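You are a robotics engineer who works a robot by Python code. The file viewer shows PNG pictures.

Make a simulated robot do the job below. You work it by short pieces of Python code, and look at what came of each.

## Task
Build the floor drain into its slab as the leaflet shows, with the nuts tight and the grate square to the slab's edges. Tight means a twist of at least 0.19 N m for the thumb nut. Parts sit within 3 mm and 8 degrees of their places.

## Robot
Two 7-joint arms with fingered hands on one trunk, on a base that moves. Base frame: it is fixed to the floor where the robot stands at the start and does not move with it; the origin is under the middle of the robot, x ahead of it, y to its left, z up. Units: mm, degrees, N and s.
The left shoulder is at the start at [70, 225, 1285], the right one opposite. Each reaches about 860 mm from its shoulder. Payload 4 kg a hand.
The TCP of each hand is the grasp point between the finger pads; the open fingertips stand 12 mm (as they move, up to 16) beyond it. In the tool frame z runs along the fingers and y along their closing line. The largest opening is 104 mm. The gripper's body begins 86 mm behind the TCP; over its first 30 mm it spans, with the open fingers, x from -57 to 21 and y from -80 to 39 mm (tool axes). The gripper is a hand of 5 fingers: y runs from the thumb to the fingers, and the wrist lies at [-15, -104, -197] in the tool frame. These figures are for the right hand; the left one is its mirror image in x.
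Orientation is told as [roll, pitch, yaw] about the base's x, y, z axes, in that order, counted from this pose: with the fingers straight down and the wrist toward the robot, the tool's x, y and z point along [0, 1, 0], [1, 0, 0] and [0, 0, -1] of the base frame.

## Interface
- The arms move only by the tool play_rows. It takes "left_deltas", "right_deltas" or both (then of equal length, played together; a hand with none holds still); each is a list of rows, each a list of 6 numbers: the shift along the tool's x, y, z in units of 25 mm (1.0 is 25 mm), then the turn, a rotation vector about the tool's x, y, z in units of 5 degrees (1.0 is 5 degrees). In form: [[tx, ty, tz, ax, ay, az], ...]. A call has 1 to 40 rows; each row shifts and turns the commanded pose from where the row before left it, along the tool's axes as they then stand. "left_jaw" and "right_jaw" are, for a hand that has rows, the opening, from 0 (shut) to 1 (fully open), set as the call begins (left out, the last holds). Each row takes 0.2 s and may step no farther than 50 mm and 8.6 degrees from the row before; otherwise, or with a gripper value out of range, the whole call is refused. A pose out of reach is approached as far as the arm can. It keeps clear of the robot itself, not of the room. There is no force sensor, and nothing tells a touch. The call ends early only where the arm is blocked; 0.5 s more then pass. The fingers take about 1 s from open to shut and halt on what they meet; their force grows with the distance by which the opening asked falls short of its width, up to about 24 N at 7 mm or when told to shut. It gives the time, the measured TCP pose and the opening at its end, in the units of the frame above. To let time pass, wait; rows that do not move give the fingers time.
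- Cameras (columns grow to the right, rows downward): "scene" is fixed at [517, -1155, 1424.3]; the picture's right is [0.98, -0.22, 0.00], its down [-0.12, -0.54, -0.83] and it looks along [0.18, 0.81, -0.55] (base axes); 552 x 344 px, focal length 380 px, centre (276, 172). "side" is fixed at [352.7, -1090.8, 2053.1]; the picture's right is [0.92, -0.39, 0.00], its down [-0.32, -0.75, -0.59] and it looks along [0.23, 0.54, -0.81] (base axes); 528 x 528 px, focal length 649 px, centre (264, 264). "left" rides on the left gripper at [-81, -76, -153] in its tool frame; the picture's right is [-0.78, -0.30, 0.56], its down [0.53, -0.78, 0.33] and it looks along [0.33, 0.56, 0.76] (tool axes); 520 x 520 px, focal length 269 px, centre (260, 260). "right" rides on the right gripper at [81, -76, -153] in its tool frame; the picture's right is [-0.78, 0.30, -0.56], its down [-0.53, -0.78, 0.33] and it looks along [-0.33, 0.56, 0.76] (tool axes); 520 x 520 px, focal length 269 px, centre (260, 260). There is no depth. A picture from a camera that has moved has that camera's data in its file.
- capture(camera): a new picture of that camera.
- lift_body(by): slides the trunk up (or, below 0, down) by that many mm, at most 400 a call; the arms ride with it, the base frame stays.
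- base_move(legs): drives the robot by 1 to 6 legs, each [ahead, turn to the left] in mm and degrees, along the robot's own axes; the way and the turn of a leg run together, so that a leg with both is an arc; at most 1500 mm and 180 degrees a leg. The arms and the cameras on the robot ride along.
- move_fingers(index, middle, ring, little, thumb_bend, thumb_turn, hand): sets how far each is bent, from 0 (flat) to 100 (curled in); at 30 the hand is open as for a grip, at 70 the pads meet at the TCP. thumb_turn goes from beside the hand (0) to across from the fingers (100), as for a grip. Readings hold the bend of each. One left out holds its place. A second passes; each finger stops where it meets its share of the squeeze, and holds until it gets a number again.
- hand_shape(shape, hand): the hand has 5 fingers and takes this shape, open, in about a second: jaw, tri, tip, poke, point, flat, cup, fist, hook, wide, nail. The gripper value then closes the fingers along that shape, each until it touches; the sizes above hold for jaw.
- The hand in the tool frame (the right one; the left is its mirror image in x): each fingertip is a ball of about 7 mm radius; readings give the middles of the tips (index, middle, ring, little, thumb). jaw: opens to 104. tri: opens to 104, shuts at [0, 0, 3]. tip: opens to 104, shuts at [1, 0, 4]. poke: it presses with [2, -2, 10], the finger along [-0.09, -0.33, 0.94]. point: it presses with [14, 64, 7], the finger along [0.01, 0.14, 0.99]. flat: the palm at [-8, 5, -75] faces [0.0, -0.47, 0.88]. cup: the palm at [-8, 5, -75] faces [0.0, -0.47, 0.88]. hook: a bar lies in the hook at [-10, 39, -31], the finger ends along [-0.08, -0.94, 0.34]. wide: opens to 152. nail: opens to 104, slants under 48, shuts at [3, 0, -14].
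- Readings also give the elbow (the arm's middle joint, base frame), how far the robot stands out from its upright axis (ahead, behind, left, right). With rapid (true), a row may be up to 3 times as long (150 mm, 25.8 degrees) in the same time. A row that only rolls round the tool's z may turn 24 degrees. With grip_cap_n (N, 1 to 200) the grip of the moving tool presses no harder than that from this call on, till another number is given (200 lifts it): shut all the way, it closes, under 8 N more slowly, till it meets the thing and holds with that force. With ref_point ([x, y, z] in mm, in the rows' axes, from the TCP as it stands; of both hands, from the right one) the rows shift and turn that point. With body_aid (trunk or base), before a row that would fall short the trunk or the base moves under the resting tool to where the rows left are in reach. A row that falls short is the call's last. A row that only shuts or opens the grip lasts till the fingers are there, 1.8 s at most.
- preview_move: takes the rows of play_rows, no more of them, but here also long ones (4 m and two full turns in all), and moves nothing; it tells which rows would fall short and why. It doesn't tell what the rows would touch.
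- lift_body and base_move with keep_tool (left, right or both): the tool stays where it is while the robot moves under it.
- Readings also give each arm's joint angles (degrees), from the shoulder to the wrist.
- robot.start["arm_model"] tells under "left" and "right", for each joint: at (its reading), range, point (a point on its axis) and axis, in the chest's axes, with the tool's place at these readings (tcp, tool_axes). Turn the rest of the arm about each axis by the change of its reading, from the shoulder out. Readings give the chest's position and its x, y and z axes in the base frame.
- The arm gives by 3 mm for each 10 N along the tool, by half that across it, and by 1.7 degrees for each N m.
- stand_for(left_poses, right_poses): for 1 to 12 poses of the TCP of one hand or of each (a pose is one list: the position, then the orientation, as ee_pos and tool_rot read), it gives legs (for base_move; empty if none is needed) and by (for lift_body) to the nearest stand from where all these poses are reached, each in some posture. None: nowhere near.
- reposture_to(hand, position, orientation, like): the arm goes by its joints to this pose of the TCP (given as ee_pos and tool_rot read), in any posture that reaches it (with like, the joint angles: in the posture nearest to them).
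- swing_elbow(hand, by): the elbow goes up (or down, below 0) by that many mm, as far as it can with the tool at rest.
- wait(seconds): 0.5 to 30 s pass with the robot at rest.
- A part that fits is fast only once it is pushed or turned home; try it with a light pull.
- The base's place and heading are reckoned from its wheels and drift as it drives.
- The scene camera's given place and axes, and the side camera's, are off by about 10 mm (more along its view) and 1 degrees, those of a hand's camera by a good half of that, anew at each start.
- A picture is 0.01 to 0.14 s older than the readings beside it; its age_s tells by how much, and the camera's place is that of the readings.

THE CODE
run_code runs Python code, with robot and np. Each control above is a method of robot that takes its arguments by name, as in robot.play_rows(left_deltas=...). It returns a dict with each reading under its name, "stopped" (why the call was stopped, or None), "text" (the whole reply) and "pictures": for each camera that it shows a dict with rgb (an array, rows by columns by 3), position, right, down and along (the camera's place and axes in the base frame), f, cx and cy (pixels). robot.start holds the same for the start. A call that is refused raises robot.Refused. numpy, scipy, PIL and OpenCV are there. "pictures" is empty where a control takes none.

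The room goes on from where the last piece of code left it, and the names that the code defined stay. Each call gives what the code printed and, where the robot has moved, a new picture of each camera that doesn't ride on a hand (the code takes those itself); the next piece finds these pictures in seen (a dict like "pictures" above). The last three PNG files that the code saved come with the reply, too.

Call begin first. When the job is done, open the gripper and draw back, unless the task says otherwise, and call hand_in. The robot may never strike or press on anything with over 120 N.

Request:
begin()

```text
The code runs in /workdir/runs/start0.
time_s: 0.0
left_ee_pos: [494.4, 118.8, 1060.5]
left_tool_rot: [0.1, 0.1, 0.0]
left_grip_width: 103.7
left_shape: jaw
left_bend: [30.0, 30.0, 30.0, 30.0, 30.0, 97.0]
left_fingertips: [[-5.3, 58.3, 2.5], [10.9, 59.0, 3.5], [27.8, 59.9, -0.5], [44.0, 56.7, -19.7], [0.3, -58.4, 1.9]]
left_joint angles: [29.7, 7.1, -22.9, 124.6, 4.1, -115.1, 25.4]
left_elbow: [251.1, 254.7, 1010.5]
right_ee_pos: [449.7, -277.4, 1069.0]
right_tool_rot: [-0.1, 0.0, 0.1]
right_grip_width: 103.8
right_shape: jaw
right_bend: [30.0, 30.0, 30.0, 30.0, 30.0, 97.0]
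right_fingertips: [[5.5, 58.7, 2.8], [-11.0, 58.7, 4.2], [-28.1, 58.9, -0.2], [-42.8, 56.7, -19.1], [0.6, -59.1, 1.8]]
right_joint angles: [19.0, 38.3, -2.9, 134.7, 36.7, -106.5, 29.0]
right_elbow: [176.1, -427.9, 1046.0]
trunk travel left (down, up): [-780.0, 159.0]
robot x, y, heading: [-2.3, 2.8, -0.1]
stands out: [571.0, 270.0, 324.0, 506.0]
chest position: [-0.3, -0.6, 1285.8]
chest axes: [[1.0, 0.0, -0.0002], [0.0, 1.0, 0.0001], [0.0002, -0.0001, 1.0]]
at 0 s; pictures: scene, side
```

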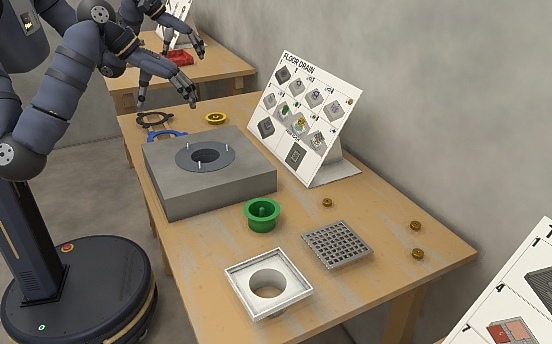

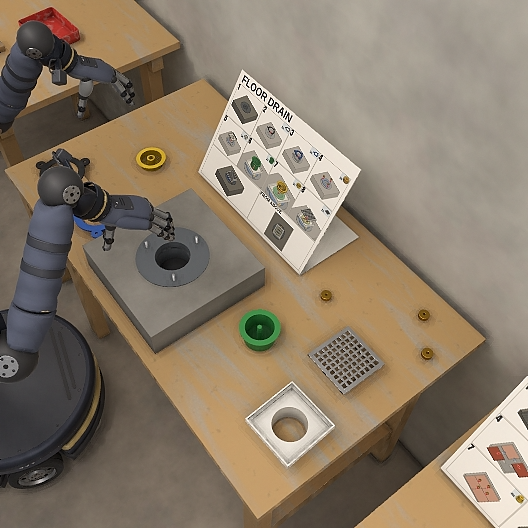

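```python
import numpy as np, cv2, json
from PIL import Image
print({k:(type(v)) for k,v in robot.start.items()})
print(robot.start['arm_model'])
def save(p,name,scale=2):
    im=Image.fromarray(p['rgb']); im=im.resize((int(im.width*scale),int(im.height*scale)),Image.LANCZOS); im.save(name)
for c in ['left','right']:
    r=robot.capture(camera=c)
    p=r['pictures'][c]
    print({k:v for k,v in p.items() if k!='rgb'})
    save(p,c+'.png')
print(r.keys())
p=robot.start['pictures']['side']
print({k:v for k,v in p.items() if k!='rgb'})
save(p,'side.png',2.5)
```

```text
{'stopped': <class 'NoneType'>, 'text': <class 'str'>, 'time_s': <class 'float'>, 'left_ee_pos': <class 'list'>, 'left_tool_rot': <class 'list'>, 'left_grip_width': <class 'float'>, 'left_shape': <class 'str'>, 'left_bend': <class 'list'>, 'left_fingertips': <class 'list'>, 'left_joint angles': <class 'list'>, 'left_elbow': <class 'list'>, 'right_ee_pos': <class 'list'>, 'right_tool_rot': <class 'list'>, 'right_grip_width': <class 'float'>, 'right_shape': <class 'str'>, 'right_bend': <class 'list'>, 'right_fingertips': <class 'list'>, 'right_joint angles': <class 'list'>, 'right_elbow': <class 'list'>, 'trunk travel left (down, up)': <class 'list'>, 'robot x, y, heading': <class 'list'>, 'stands out': <class 'list'>, 'chest position': <class 'list'>, 'chest axes': <class 'list'>, 'pictures': <class 'dict'>, 'arm_model': <class 'dict'>}
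{'left': {'at': [29.7, 7.14, -22.88, 124.62, 4.06, -115.07, 25.37], 'range': [[-66.0, 170.0], [-23.0, 147.0], [-147.0, 147.0], [2.0, 144.0], [-164.0, 164.0], [-115.0, 115.0], [-172.0, 172.0]], 'point': [[69.8, 155.1, 0.1], [69.8, 225.1, 0.1], [118.5, 237.4, -85.3], [248.6, 258.4, -276.0], [305.6, 217.6, -203.1], [389.7, 135.8, -28.0], [422.8, 135.8, -71.9]], 'axis': [[0.0, -1.0, 0.0001], [0.8685, 0.0, 0.4956], [-0.4918, -0.1242, 0.8618], [-0.281, -0.9142, -0.2921], [-0.3988, 0.3881, -0.8309], [-0.342, -0.9036, -0.2579], [-0.6017, -0.0002, 0.7987]], 'slides': [False, False, False, False, False, False, False], 'tcp': [494.1, 120.8, -225.2], 'tool_axes': [[-0.0002, 1.0, 0.0001], [1.0, 0.0002, -0.0001], [-0.0001, 0.0001, -1.0]]}, 'right': {'at': [19.01, 38.28, -2.95, 134.66, 36.68, -106.53, 28.97], 'range': [[-66.0, 170.0], [-23.0, 147.0], [-147.0, 147.0], [2.0, 144.0], [-164.0, 164.0], [-115.0, 115.0], [-172.0, 172.0]], 'point': [[69.8, -154.9, 0.1], [69.8, -224.9, 0.1], [95.1, -286.2, -73.4], [173.3, -428.5, -238.9], [239.9, -390.7, -172.7], [345.1, -292.9, -18.5], [378.2, -292.9, -62.4]], 'axis': [[0.0, -1.0, 0.0001], [-0.9454, 0.0, -0.3259], [0.2558, -0.6195, -0.7421], [-0.1529, -0.7839, 0.6017], [0.4991, 0.4642, 0.7317], [0.3868, -0.875, 0.2913], [0.6014, -0.0001, -0.799]], 'slides': [False, False, False, False, False, False, False], 'tcp': [449.4, -277.9, -215.8], 'tool_axes': [[0.0003, 1.0, 0.0], [1.0, -0.0003, -0.0006], [-0.0006, 0.0, -1.0]]}}
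{'position': array([ 416.7,   40. , 1212.2]), 'right': array([-0.2963, -0.7765, -0.556 ]), 'down': array([-0.7769,  0.5346, -0.3326]), 'along': array([ 0.5556,  0.3334, -0.7617]), 'f': 268.9, 'cx': 260.0, 'cy': 260.0, 'age_s': 0.033}
{'position': array([ 374.2, -196.7, 1222.8]), 'right': array([ 0.2972, -0.7767,  0.5554]), 'down': array([-0.777 , -0.5348, -0.3322]), 'along': array([ 0.5549, -0.3328, -0.7624]), 'f': 268.9, 'cx': 260.0, 'cy': 260.0, 'age_s': 0.046}
dict_keys(['stopped', 'text', 'taken', 'pictures'])
{'position': array([  352.7, -1090.8,  2053.1]), 'right': array([ 0.9205, -0.3908,  0.    ]), 'down': array([-0.3164, -0.7452, -0.587 ]), 'along': array([ 0.2294,  0.5403, -0.8096]), 'f': 649.4, 'cx': 264.0, 'cy': 264.0, 'age_s': 0.113}
at 0 s; pictures: left.png, right.png, side.png
```

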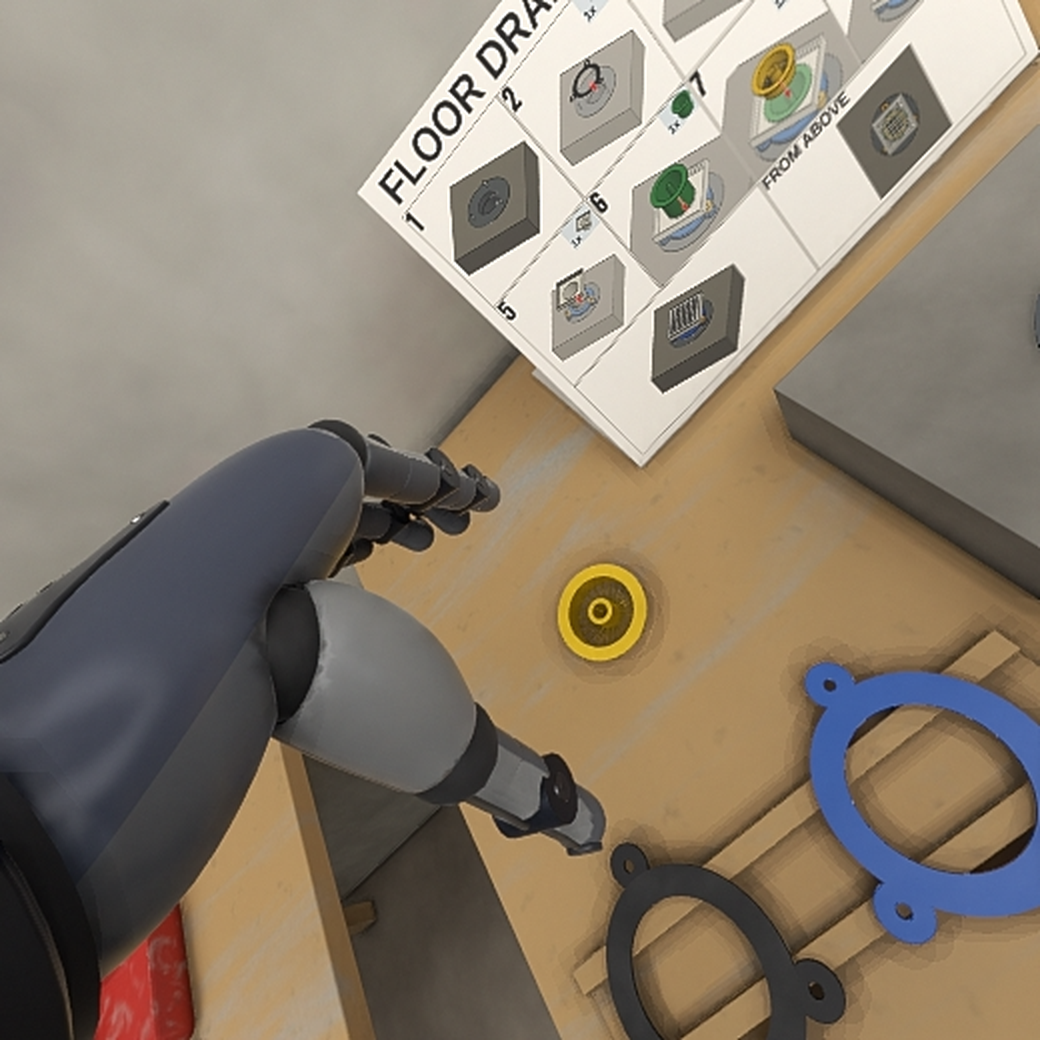

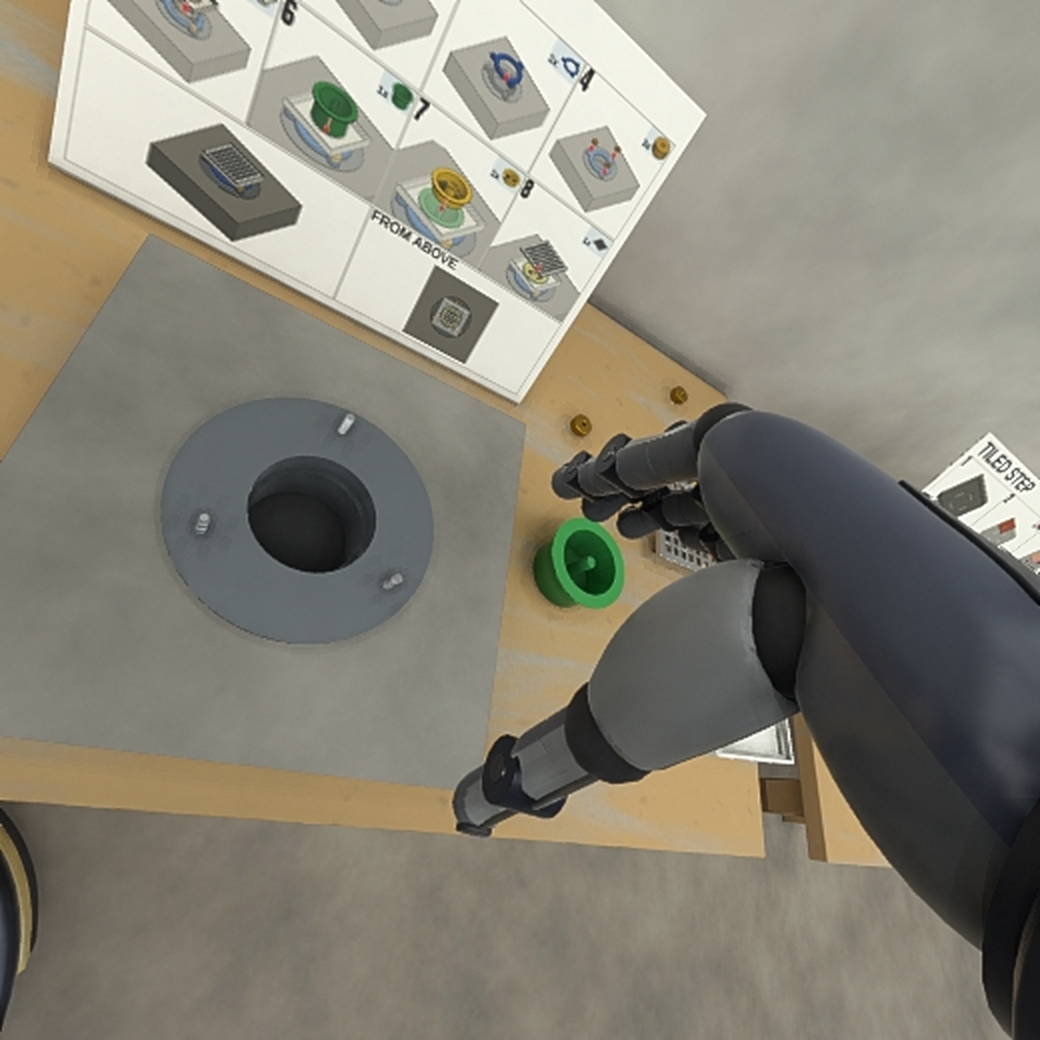

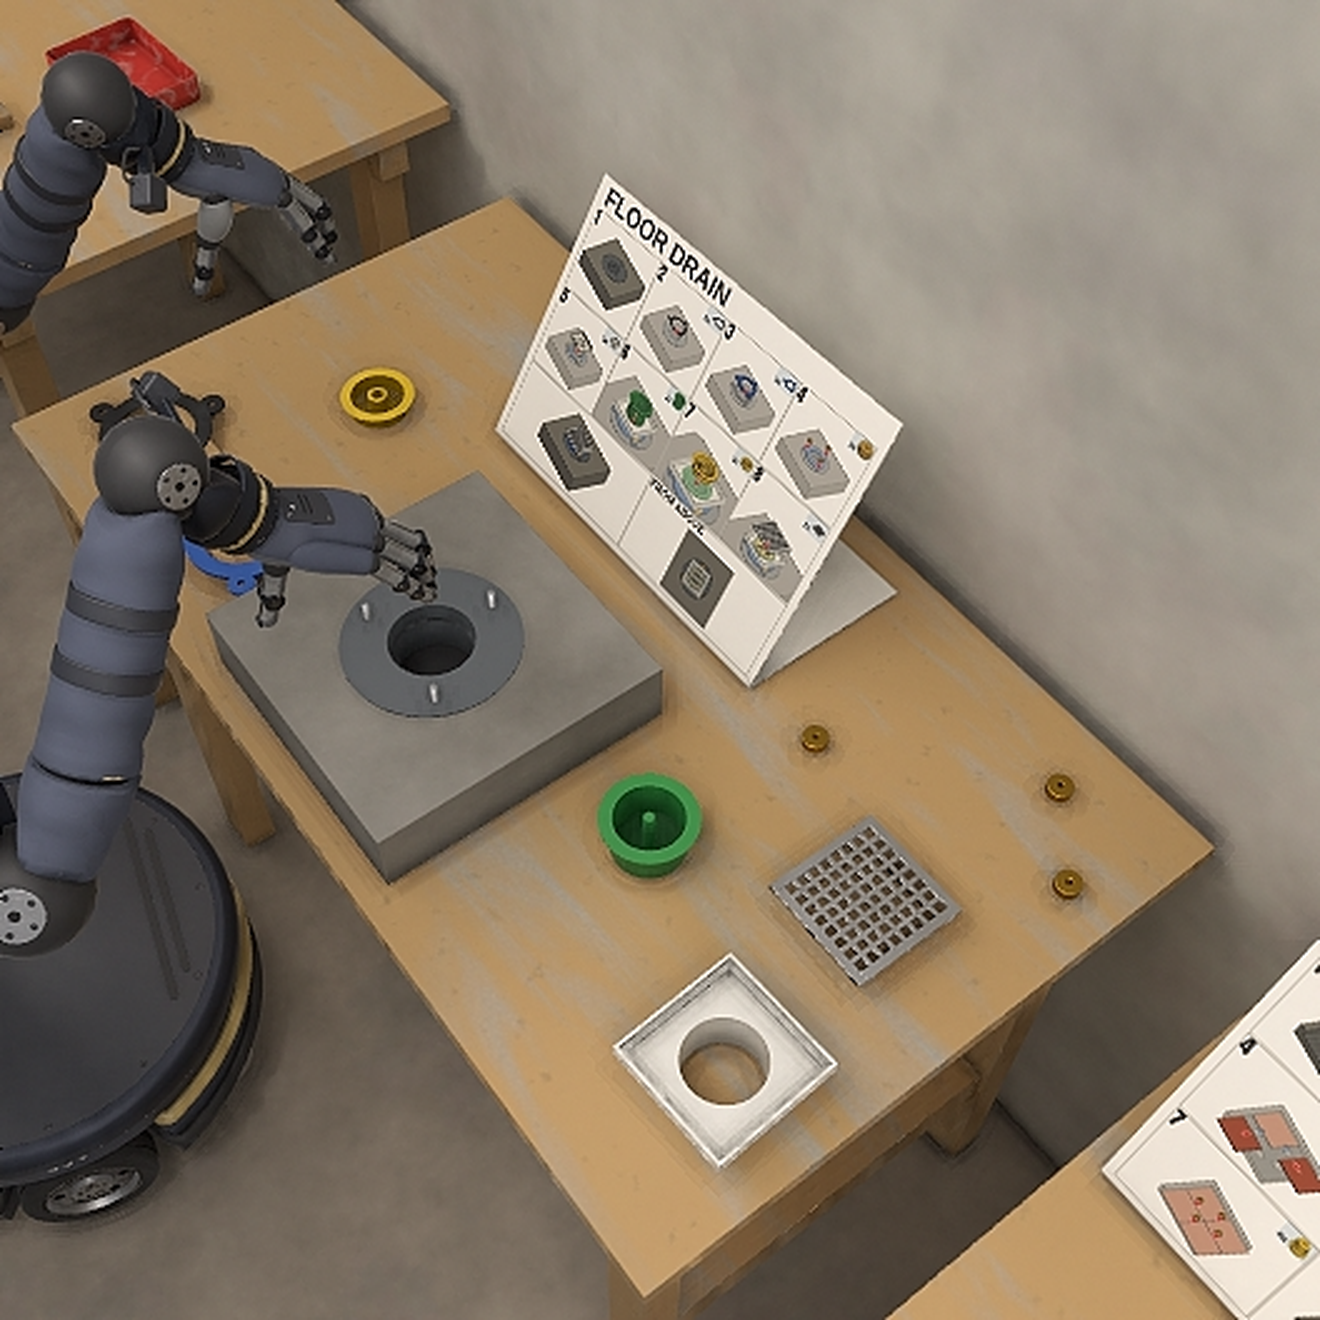

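```python
from scipy.spatial.transform import Rotation as Rot
R0=np.array([[0,1,0],[1,0,0],[0,0,-1.]]).T
def rpy2R(rpy): return Rot.from_euler('xyz',rpy,degrees=True).as_matrix()@R0
def R2rpy(R): return Rot.from_matrix(R@R0.T).as_euler('xyz',degrees=True)
def ray(p,u,v):
    d=p['along']+p['right']*(u-p['cx'])/p['f']+p['down']*(v-p['cy'])/p['f']
    return np.array(p['position'],float),d/np.linalg.norm(d)
def proj(p,X):
    X=np.asarray(X,float); d=X-p['position']
    z=d@p['along']
    return np.stack([p['cx']+p['f']*(d@p['right'])/z,p['cy']+p['f']*(d@p['down'])/z],-1)
def onz(p,u,v,z):
    o,d=ray(p,u,v); return o+d*(z-o[2])/d[2]
def tri(obs):
    A=np.zeros((3,3));b=np.zeros(3)
    for p,u,v in obs:
        o,d=ray(p,u,v); M=np.eye(3)-np.outer(d,d); A+=M; b+=M@o
    X=np.linalg.solve(A,b)
    return X,[float(np.round(np.linalg.norm(proj(p,X)-[u,v]),2)) for p,u,v in obs]
np.set_printoptions(precision=1,suppress=True,linewidth=150)
L0=robot.capture(camera='left')['pictures']['left']; Rr0=robot.capture(camera='right')['pictures']['right']
S0=robot.start['pictures']['side']; C0=robot.start['pictures']['scene']
print('leaflet BL',tri([(L0,641/2,465/2),(Rr0,50/2,162/2),(S0,497/2.5,431/2.5)]))
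print('leaflet BR',tri([(Rr0,517/2,402/2),(S0,750/2.5,686/2.5),(C0,308,188)]))
print('leaflet TR',tri([(Rr0,706/2,116/2),(S0,903/2.5,425/2.5),(C0,362,91)]))
print('leaflet TL',tri([(L0,359/2,193/2),(S0,606/2.5,174/2.5),(C0,285,50)]))
print('slab FL',tri([(L0,775/2,390/2),(Rr0,150/2,235/2),(S0,477/2.5,472/2.5)]))
print('slab FR',tri([(Rr0,525/2,424/2),(S0,661/2.5,671/2.5),(C0,276,170)]))
print('slab NR',tri([(Rr0,482/2,790/2),(S0,380/2.5,842/2.5),(C0,163,199)]))
print('stud1',tri([(Rr0,349/2,417/2),(S0,491/2.5,593/2.5)]))
print('stud2',tri([(Rr0,203/2,518/2),(S0,364/2.5,605/2.5)]))
print('stud3',tri([(Rr0,397/2,578/2),(S0,433/2.5,688/2.5)]))
print('nut1',tri([(Rr0,581/2,424/2),(S0,815/2.5,736/2.5),(C0,327,201)]))
print('nut2',tri([(Rr0,679/2,394/2),(S0,1059/2.5,785/2.5),(C0,416,224)]))
print('nut3',tri([(S0,1068/2.5,881/2.5),(C0,418,252)]))
print('green',tri([(Rr0,589/2,563/2),(S0,650/2.5,818/2.5),(C0,262,209)]))
print('yellow',tri([(L0,600/2,611/2),(S0,377/2.5,394/2.5),(C0,216,117)]))
print('table corner NR',tri([(Rr0,764/2,856/2),(S0,645/2.5,1296/2.5)]))
```

```text
leaflet BL (array([673.6,  77.5, 824.3]), [6.01, 10.81, 5.59])
leaflet BR (array([ 789.2, -323.3,  806.3]), [6.6, 7.48, 4.48])
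leaflet TR (array([ 928.9, -289.9, 1067.4]), [9.25, 6.57, 5.41])
leaflet TL (array([ 827.3,  127.5, 1059.5]), [6.59, 5.69, 3.61])
slab FL (array([623.2, -25.6, 885.4]), [8.12, 11.82, 6.32])
slab FR (array([ 699.7, -317.9,  875.5]), [8.56, 7.63, 4.15])
slab NR (array([ 412.9, -390.5,  875.6]), [10.88, 6.66, 2.05])
stud1 (array([ 574. , -196.6,  918. ]), [9.18, 5.15])
stud2 (array([ 468.8, -165.8,  916. ]), [13.03, 5.96])
stud3 (array([ 497.5, -271.8,  909.3]), [10.51, 5.95])
nut1 (array([ 817.2, -402.1,  814.8]), [6.12, 7.56, 4.73])
nut2 (array([ 996.2, -535.1,  814.8]), [5.15, 8.47, 6.34])
nut3 (array([ 958.9, -612.5,  790.6]), [6.56, 6.48])
green (array([ 636.7, -441.4,  848.2]), [6.21, 7.62, 4.09])
yellow (array([578.1, 178.3, 809.5]), [4.92, 5.83, 2.34])
table corner NR (array([ 480.7, -787. ,  806.6]), [6.28, 6.47])
at 0 s; pictures: none, as the robot has not moved
```

```python
ST=dict(robot.start)
def upd(r):
    global ST
    for k,v in r.items():
        if k not in('pictures','text'): ST[k]=v
    if r.get('stopped'): print('STOPPED:',r['stopped'])
    return r
def pose(h): return np.array(ST[h+'_ee_pos'],float), rpy2R(ST[h+'_tool_rot'])
def rows_between(p0,Ra,p1,Rb,step=20,astep=6,n=None):
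    rv=Rot.from_matrix(Ra.T@Rb).as_rotvec()
    ang=np.degrees(np.linalg.norm(rv)); d=np.linalg.norm(np.array(p1)-p0)
    if n is None: n=max(1,int(np.ceil(d/step)),int(np.ceil(ang/astep)))
    rows=[];R=Ra.copy();dR=Rot.from_rotvec(rv/n).as_matrix()
    for i in range(n):
        t=R.T@((np.array(p1,float)-p0)/n)
        rows.append(list(t/25)+list(np.degrees(rv/n)/5)); R=R@dR
    return [[float(x) for x in r] for r in rows]
def show(h):
    print(h,'pos',ST[h+'_ee_pos'],'rot',ST[h+'_tool_rot'],'w',ST[h+'_grip_width'],'q',ST[h+'_joint angles'],'t',ST['time_s'])
def play(h,rows,jaw=None,**kw):
    r=None
    for i in range(0,len(rows),40):
        a={h+'_deltas':rows[i:i+40]}
        if jaw is not None: a[h+'_jaw']=jaw
        r=upd(robot.play_rows(**a,**kw))
        if r.get('stopped'): break
    return r
def goto(h,p,R=None,step=25,astep=6,jaw=None,quiet=False,**kw):
    p0,Ra=pose(h)
    if R is None: R=Ra
    R=np.array(R,float)
    if R.shape==(3,): R=rpy2R(R)
    r=play(h,rows_between(p0,Ra,p,R,step,astep),jaw,**kw)
    if not quiet: show(h)
    return r
def prev(h,p,R=None):
    p0,Ra=pose(h)
    if R is None: R=Ra
    R=np.array(R,float)
    if R.shape==(3,): R=rpy2R(R)
    rows=rows_between(p0,Ra,p,R,45,8)[:40]
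    r=robot.preview_move(**{h+'_deltas':rows}); print(r['text']); return r
CAMP={'left':np.array([-81,-76,-153.]),'right':np.array([81,-76,-153.])}
CAMR={}
for h,p in(('left',L0),('right',Rr0)):
    P,R=pose(h); M=R.T@np.stack([p['right'],p['down'],p['along']],1)
    print(h,R.T@(p['position']-P)); print(np.array2string(M.T,precision=3))
    U,_,Vt=np.linalg.svd(M); CAMR[h]=U@Vt
def campose(h,cpos,along,right):
    a=np.array(along,float);a/=np.linalg.norm(a); r=np.array(right,float); r-=a*(r@a); r/=np.linalg.norm(r); d=np.cross(a,r)
    R=np.stack([r,d,a],1)@CAMR[h].T
    return np.array(cpos)-R@CAMP[h],R
PICS={}
def cap(h,name=None,scale=2,sv=True):
    r=robot.capture(camera=h); p=dict(r['pictures'][h]); p['cam']=h
    if h in('left','right'):
        p['P'],p['R']=pose(h); p['tips']=np.array(ST[h+'_fingertips'])
    p['base']=list(ST['robot x, y, heading'])
    if name:
        PICS[name]=p
        if sv: save(p,name+'.png',scale)
    return p
n=np.array([-0.83,-0.23,0.51]); u=np.array([0.27,-0.96,0])
for rr in (u,u+0.6*np.array([0.49,0.14,0.86])):
    P,R=campose('right',np.array([805,-130,945])+n*280,-n,rr)
    print(P,R2rpy(R)); prev('right',P,R)
```

```text
left [ -78.5  -78.  -151.7]
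[[-0.777 -0.295  0.555]
 [ 0.534 -0.776  0.335]
 [ 0.332  0.557  0.761]]
right [  80.6  -75.4 -153.9]
[[-0.778  0.296 -0.554]
 [-0.533 -0.778  0.333]
 [-0.332  0.554  0.763]]
[ 709.7 -157.3  963. ] [ 42.8 -22.8  -3.1]
every row is in reach
right fingertips at the last pose, as now bent (base frame): [[763.0, -155.0, 988.0], [768.0, -167.0, 977.0], [770.0, -182.0, 969.0], [766.0, -206.0, 972.0], [656.0, -154.0, 940.0]]
[ 717.2 -173.8  967.7] [ 13.7 -25.   25. ]
every row is in reach
right fingertips at the last pose, as now bent (base frame): [[763.0, -146.0, 992.0], [772.0, -160.0, 987.0], [780.0, -176.0, 987.0], [780.0, -196.0, 1000.0], [669.0, -196.0, 942.0]]
at 0 s; pictures: scene, side
```

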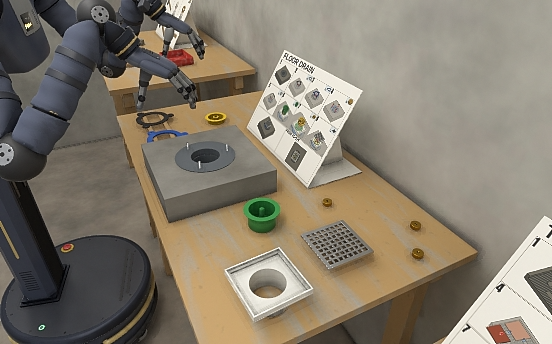

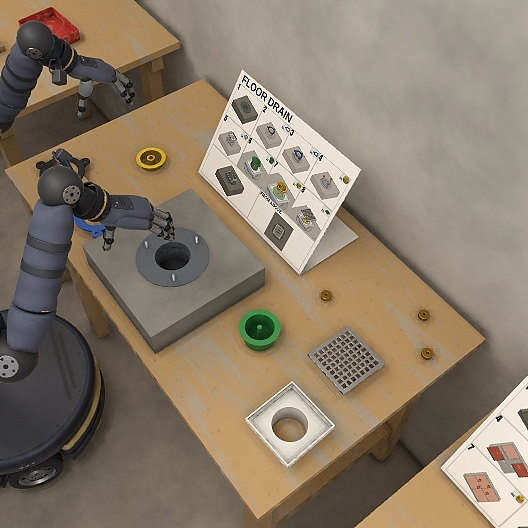

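```python
goto('right',[560,-240,1060],[10,-10,10])
p=cap('right','r1')
goto('right',[690,-200,985],[25,-20,10])
p=cap('right','r2',2.5)
```

```text
right pos [560.7, -242.3, 1060.8] rot [10.3, -9.8, 9.8] w 103.7 q [25.1, 34.1, -7.5, 114.4, 42.9, -81.5, 17.1] t 1.6
right pos [688.4, -198.7, 985.5] rot [24.6, -20.1, 10.0] w 103.7 q [32.0, 21.2, -10.3, 78.8, 54.2, -52.8, -6.0] t 3.6
at 4 s; pictures: scene, side, r1.png, r2.png
```

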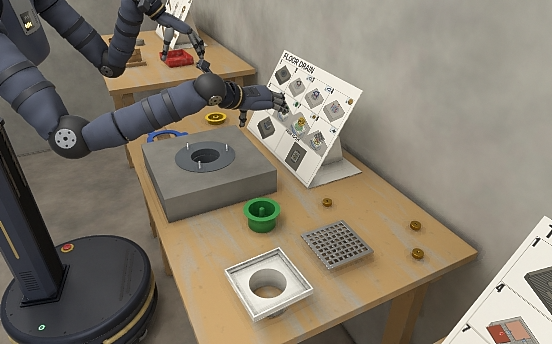

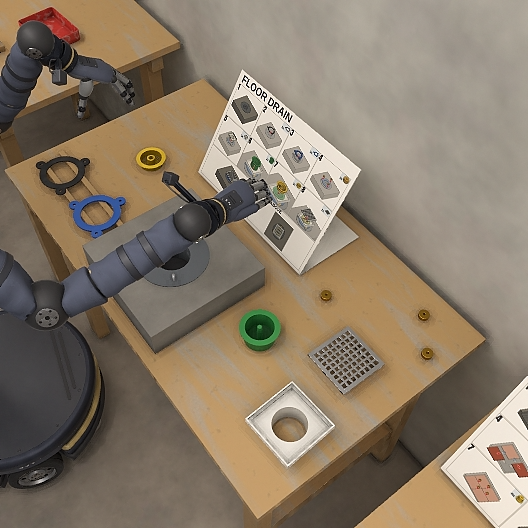

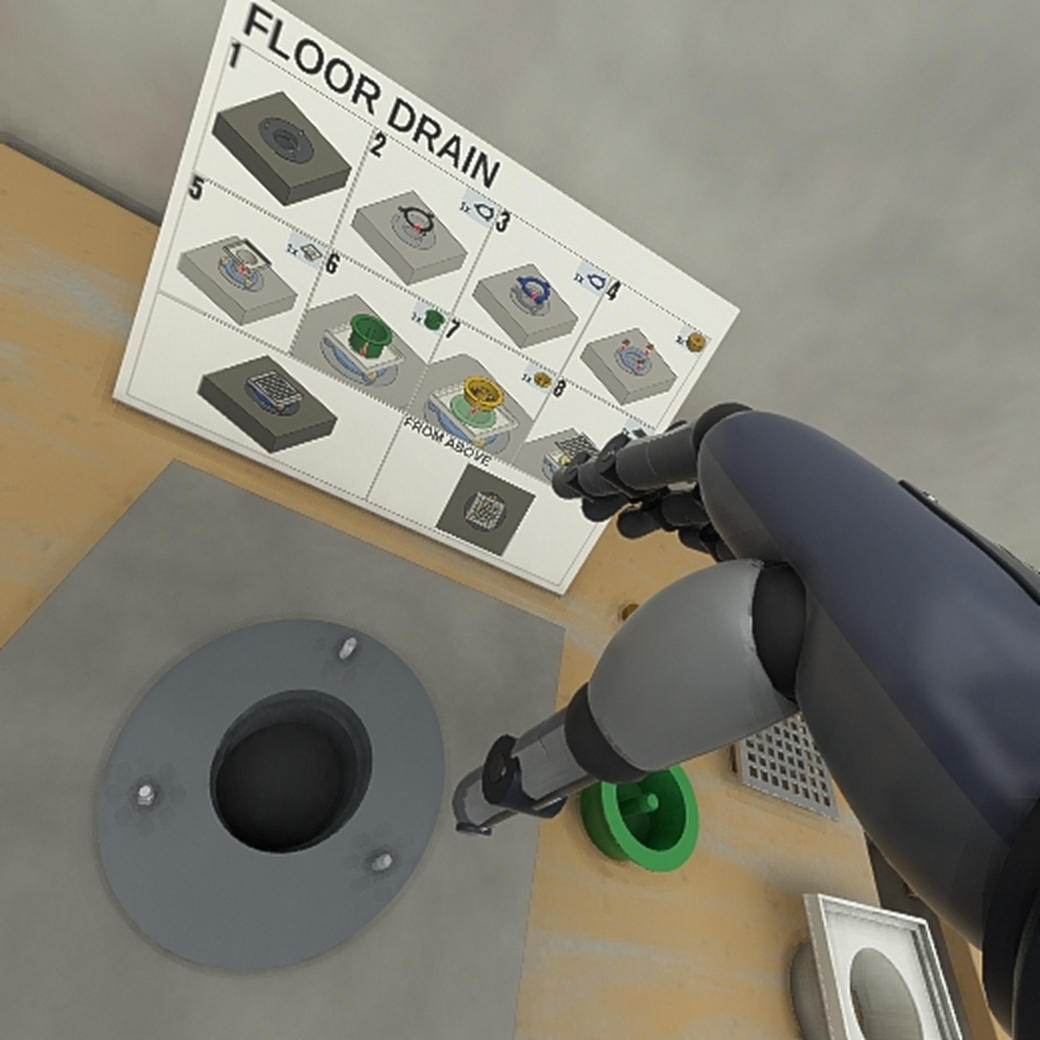

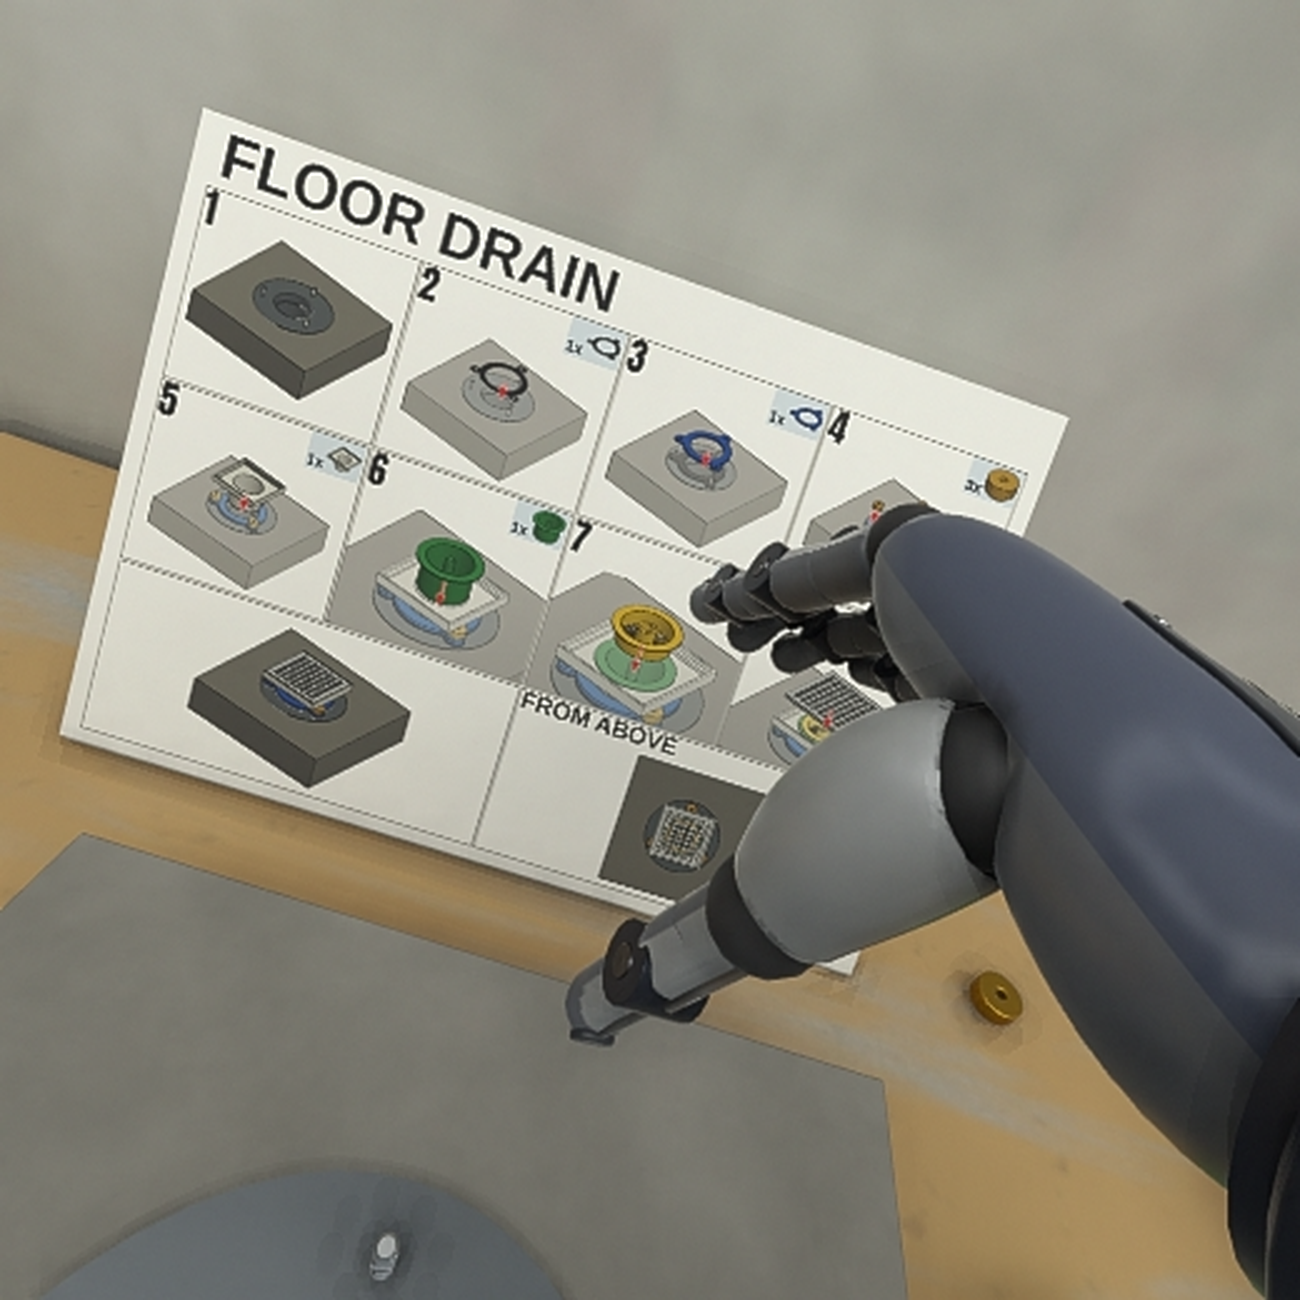

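```python
goto('right',[770,-345,975],[25,-20,10])
p=cap('right','r3',2.5)
def crop(p,box,name,scale=6):
    im=Image.fromarray(p['rgb']).crop(box); im=im.resize((int(im.width*scale),int(im.height*scale)),Image.BICUBIC); im.save(name)
crop(PICS['r2'],(40,80,330,330),'c1.png',4.5)
```

```text
right pos [770.3, -344.5, 972.7] rot [25.1, -20.4, 9.7] w 103.7 q [64.4, 22.8, -3.5, 13.6, 75.6, -53.6, -55.0] t 5.6
at 6 s; pictures: scene, side, r3.png, c1.png
```

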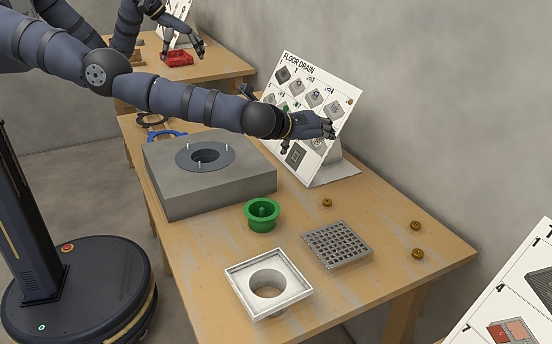

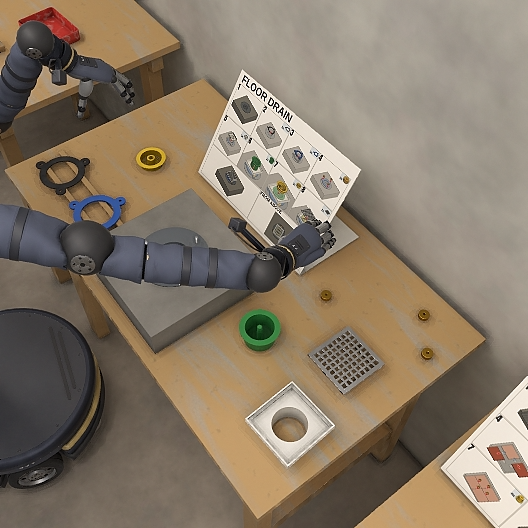

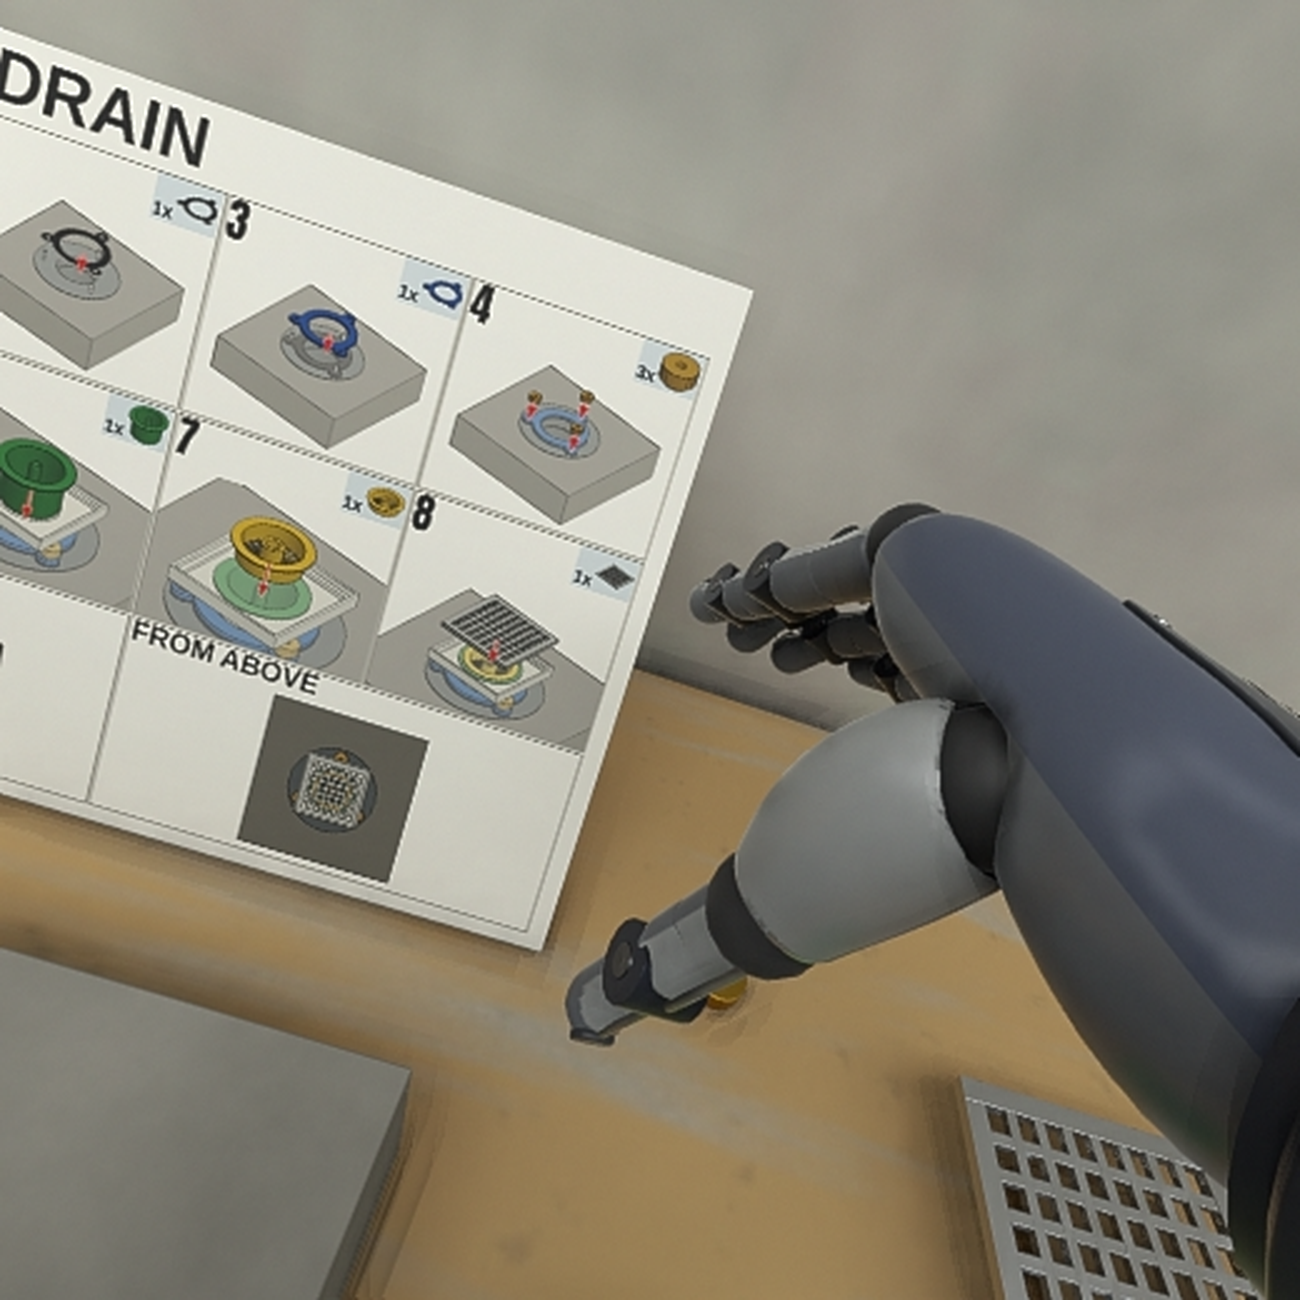

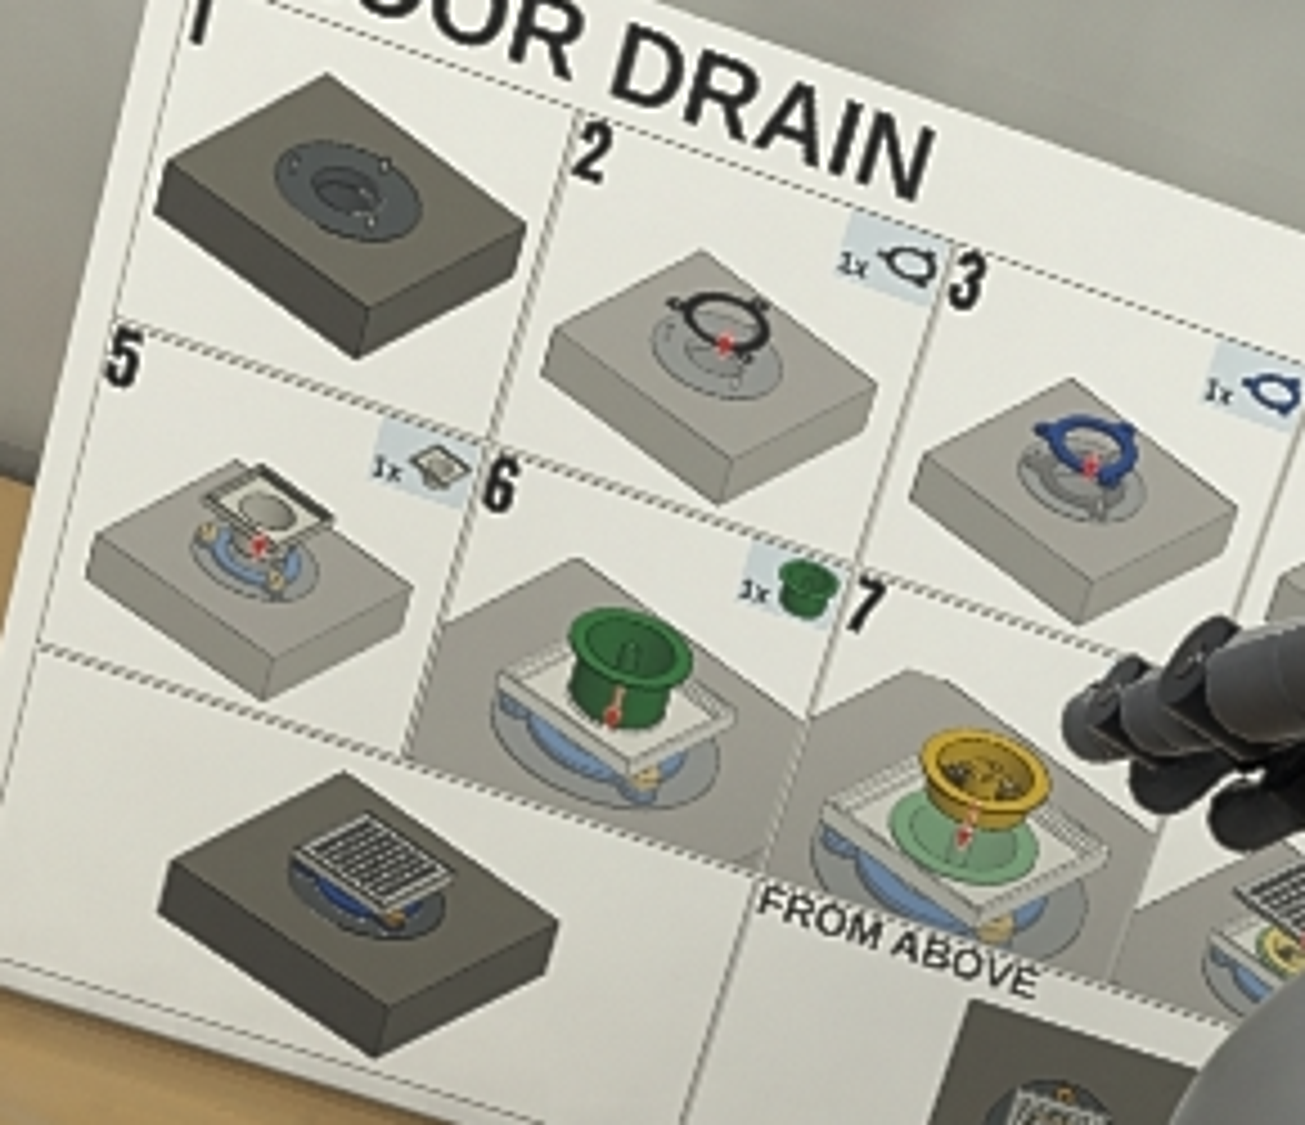

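```python
for k in ['r1','r2','r3']:
    p=PICS[k]; M=p['R'].T@np.stack([p['right'],p['down'],p['along']],1)
    print(k,p['R'].T@(p['position']-p['P']), np.round(np.degrees(Rot.from_matrix(M@CAMR['right'].T).as_rotvec()),2), p['base'])
goto('right',[620,-300,1030],[0,0,0])
for i in range(4):
    r=upd(robot.wait(seconds=0.5)); show('right'); p=cap('right'); print(p['position'],p['R'].T@(p['position']-p['P']),ST['chest position'],ST['robot x, y, heading'])
print(r['text'])
p=cap('right','r4')
```

```text
r1 [  80.2  -75.2 -152.4] [ 0.  -0.2 -0.1] [-2.3, 2.8, -0.1]
r2 [  80.5  -74.6 -153.5] [-0.1 -0.2 -0.1] [-2.3, 2.8, -0.1]
r3 [  80.4  -74.4 -154.4] [ 0.1 -0.3 -0.1] [-2.3, 2.8, -0.1]
right pos [621.0, -304.3, 1032.6] rot [0.0, 0.1, 0.4] w 103.7 q [40.3, 37.4, -22.7, 95.5, 36.1, -84.1, 21.1] t 7.7
right pos [620.0, -302.1, 1033.3] rot [0.0, 0.3, 0.4] w 103.7 q [40.5, 37.3, -22.8, 95.4, 36.1, -84.3, 21.0] t 8.2
[ 545.4 -221.1 1186.4] [  81.5  -74.8 -152.7] [0.4, 0.6, 1285.6] [-2.3, 2.8, -0.1]
right pos [620.3, -302.1, 1033.2] rot [0.1, 0.3, 0.4] w 103.7 q [40.5, 37.3, -22.8, 95.3, 36.1, -84.3, 20.9] t 8.7
[ 545.6 -221.2 1186.4] [  81.7  -74.9 -152.7] [0.5, 0.6, 1285.6] [-2.3, 2.8, -0.1]
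right pos [620.3, -302.1, 1033.2] rot [0.1, 0.3, 0.4] w 103.7 q [40.5, 37.3, -22.8, 95.4, 36.1, -84.3, 20.9] t 9.2
[ 545.7 -221.2 1186.4] [  81.7  -74.8 -152.7] [0.6, 0.6, 1285.6] [-2.3, 2.8, -0.1]
right pos [620.3, -302.1, 1033.2] rot [0.1, 0.3, 0.4] w 103.7 q [40.5, 37.3, -22.8, 95.4, 36.1, -84.3, 20.9] t 9.7
[ 545.7 -221.2 1186.4] [  81.7  -74.8 -152.7] [0.6, 0.6, 1285.6] [-2.3, 2.8, -0.1]
time_s: 9.7
left_ee_pos: [494.4, 118.8, 1060.5]
left_tool_rot: [0.1, 0.1, 0.0]
left_grip_width: 103.7
left_shape: jaw
left_bend: [30.0, 30.0, 30.0, 30.0, 30.0, 97.0]
left_fingertips: [[-5.3, 58.3, 2.5], [10.9, 59.0, 3.5], [27.8, 59.9, -0.5], [44.0, 56.7, -19.7], [0.3, -58.4, 1.9]]
left_joint angles: [29.7, 7.1, -22.9, 124.6, 4.0, -115.0, 25.4]
left_elbow: [250.6, 257.4, 1009.1]
right_ee_pos: [620.3, -302.1, 1033.2]
right_tool_rot: [0.1, 0.3, 0.4]
right_grip_width: 103.7
right_shape: jaw
right_bend: [30.0, 30.0, 30.0, 30.0, 30.0, 97.0]
right_fingertips: [[5.5, 58.7, 2.8], [-11.0, 58.7, 4.2], [-28.1, 58.9, -0.2], [-42.8, 56.7, -19.1], [0.6, -59.1, 1.8]]
right_joint angles: [40.5, 37.3, -22.8, 95.4, 36.1, -84.3, 20.9]
right_elbow: [257.5, -419.9, 1096.4]
trunk travel left (down, up): [-780.0, 159.0]
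robot x, y, heading: [-2.3, 2.8, -0.1]
stands out: [698.0, 270.0, 324.0, 497.0]
chest position: [0.6, 0.6, 1285.6]
chest axes: [[1.0, 0.0, -0.0002], [0.0, 1.0, 0.0001], [0.0002, -0.0001, 1.0]]
at 10 s; pictures: scene, side, r4.png
```

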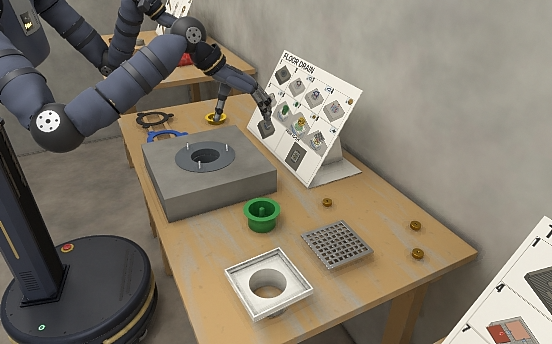

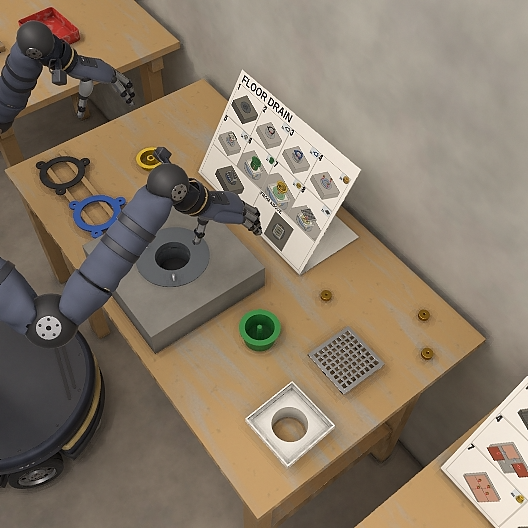

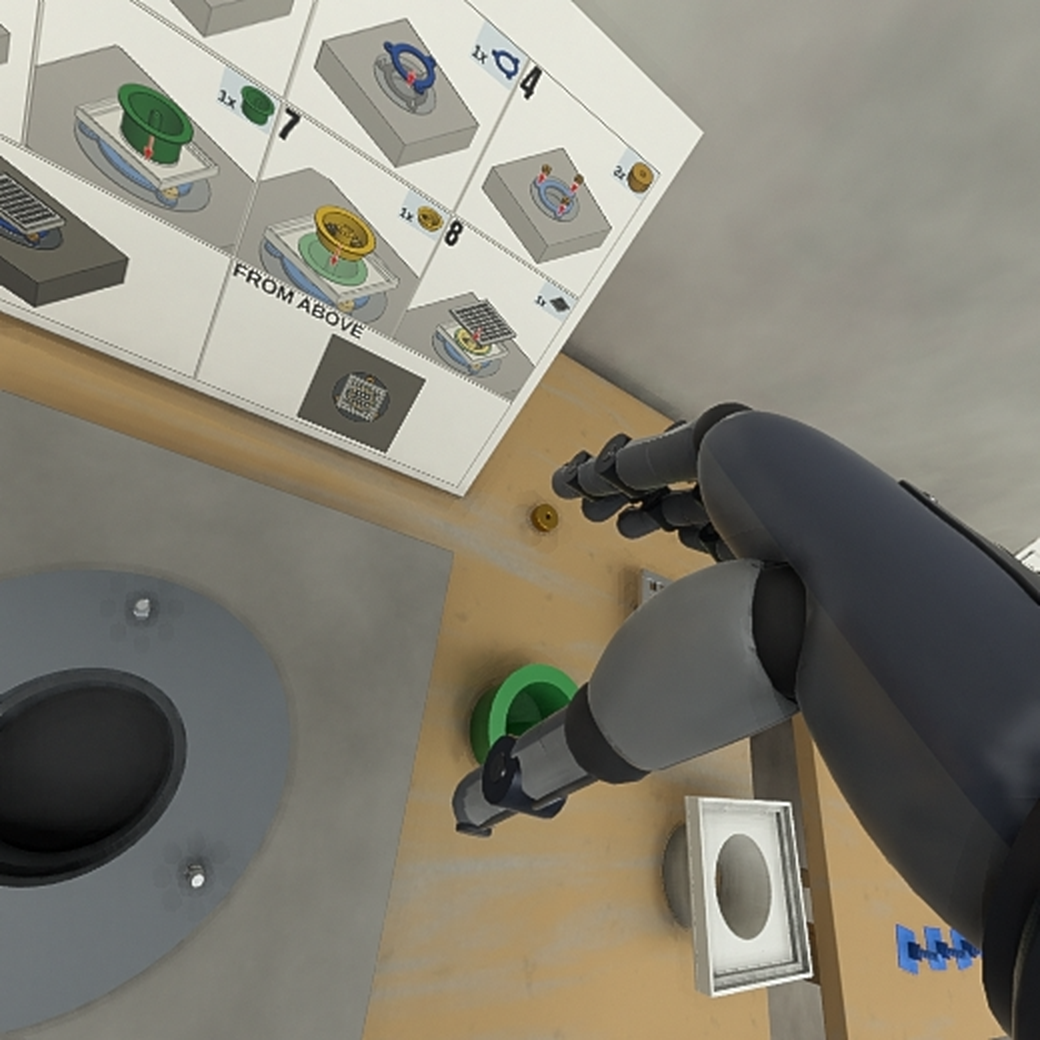

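```python
import pickle
def settle(s=0.6): return upd(robot.wait(seconds=s))
def montage(names,fn,cols=3,scale=0.9):
    ims=[cv2.resize(PICS[k]['rgb'],None,fx=scale,fy=scale,interpolation=cv2.INTER_AREA if scale<1 else cv2.INTER_CUBIC) for k in names]
    while len(ims)%cols: ims.append(np.zeros_like(ims[0]))
    Image.fromarray(np.vstack([np.hstack(ims[i:i+cols]) for i in range(0,len(ims),cols)])).save(fn)
views=[([530,-300,1010],[0,0,0]),([560,-240,1020],[0,0,40]),([560,-170,1020],[-10,0,70]),([500,-250,1000],[-10,-25,20]),([520,-350,990],[25,-15,0]),([500,-350,1020],[5,-10,-30])]
names=[]
for i,(P,r) in enumerate(views):
    goto('right',P,r); settle(); cap('right','ra%d'%i,sv=False); names.append('ra%d'%i); show('right')
montage(names,'m.png')
```

```text
right pos [531.8, -297.8, 1009.3] rot [0.0, 0.1, -0.1] w 103.7 q [23.8, 44.8, -17.1, 115.4, 36.2, -85.4, 29.6] t 11.1
right pos [531.8, -297.7, 1009.3] rot [0.0, 0.2, -0.1] w 103.7 q [23.9, 44.8, -17.2, 115.3, 36.2, -85.5, 29.5] t 11.7
right pos [559.8, -241.3, 1020.0] rot [-0.2, 0.2, 40.1] w 103.7 q [35.7, 42.2, -23.7, 102.0, 61.4, -79.5, -10.8] t 13.5
right pos [560.0, -241.8, 1019.5] rot [0.0, 0.1, 40.1] w 103.7 q [35.6, 42.2, -23.6, 101.9, 61.4, -79.4, -10.7] t 14.1
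right pos [560.7, -170.6, 1020.9] rot [-10.4, 0.0, 70.3] w 103.7 q [41.6, 36.6, -31.7, 100.0, 67.2, -79.6, -36.7] t 15.7
right pos [560.8, -170.9, 1021.1] rot [-10.5, 0.0, 70.1] w 103.7 q [41.6, 36.6, -31.6, 100.0, 67.2, -79.5, -36.7] t 16.3
right pos [499.3, -248.3, 1000.3] rot [-10.0, -25.0, 20.0] w 103.7 q [-4.9, 36.4, -5.1, 130.6, 20.0, -54.8, 10.1] t 18.8
right pos [499.3, -248.2, 1000.1] rot [-9.9, -25.0, 19.9] w 103.7 q [-4.8, 36.5, -5.2, 130.6, 20.1, -54.8, 10.0] t 19.4
right pos [518.9, -351.2, 988.3] rot [24.9, -14.8, 0.1] w 103.7 q [-4.4, 47.0, 10.2, 108.1, 67.6, -51.1, 7.8] t 21.1
right pos [518.8, -350.9, 988.1] rot [24.8, -14.8, 0.1] w 103.7 q [-4.5, 46.9, 10.1, 108.2, 67.4, -51.1, 7.9] t 21.7
right pos [501.0, -350.4, 1021.6] rot [4.9, -9.8, -30.3] w 103.7 q [9.4, 40.2, -4.9, 127.1, 12.7, -91.6, 51.4] t 23.5
right pos [500.6, -350.4, 1021.3] rot [5.1, -9.8, -30.3] w 103.7 q [9.4, 40.2, -4.9, 127.1, 12.9, -91.5, 51.3] t 24.1
at 24 s; pictures: scene, side, m.png
```

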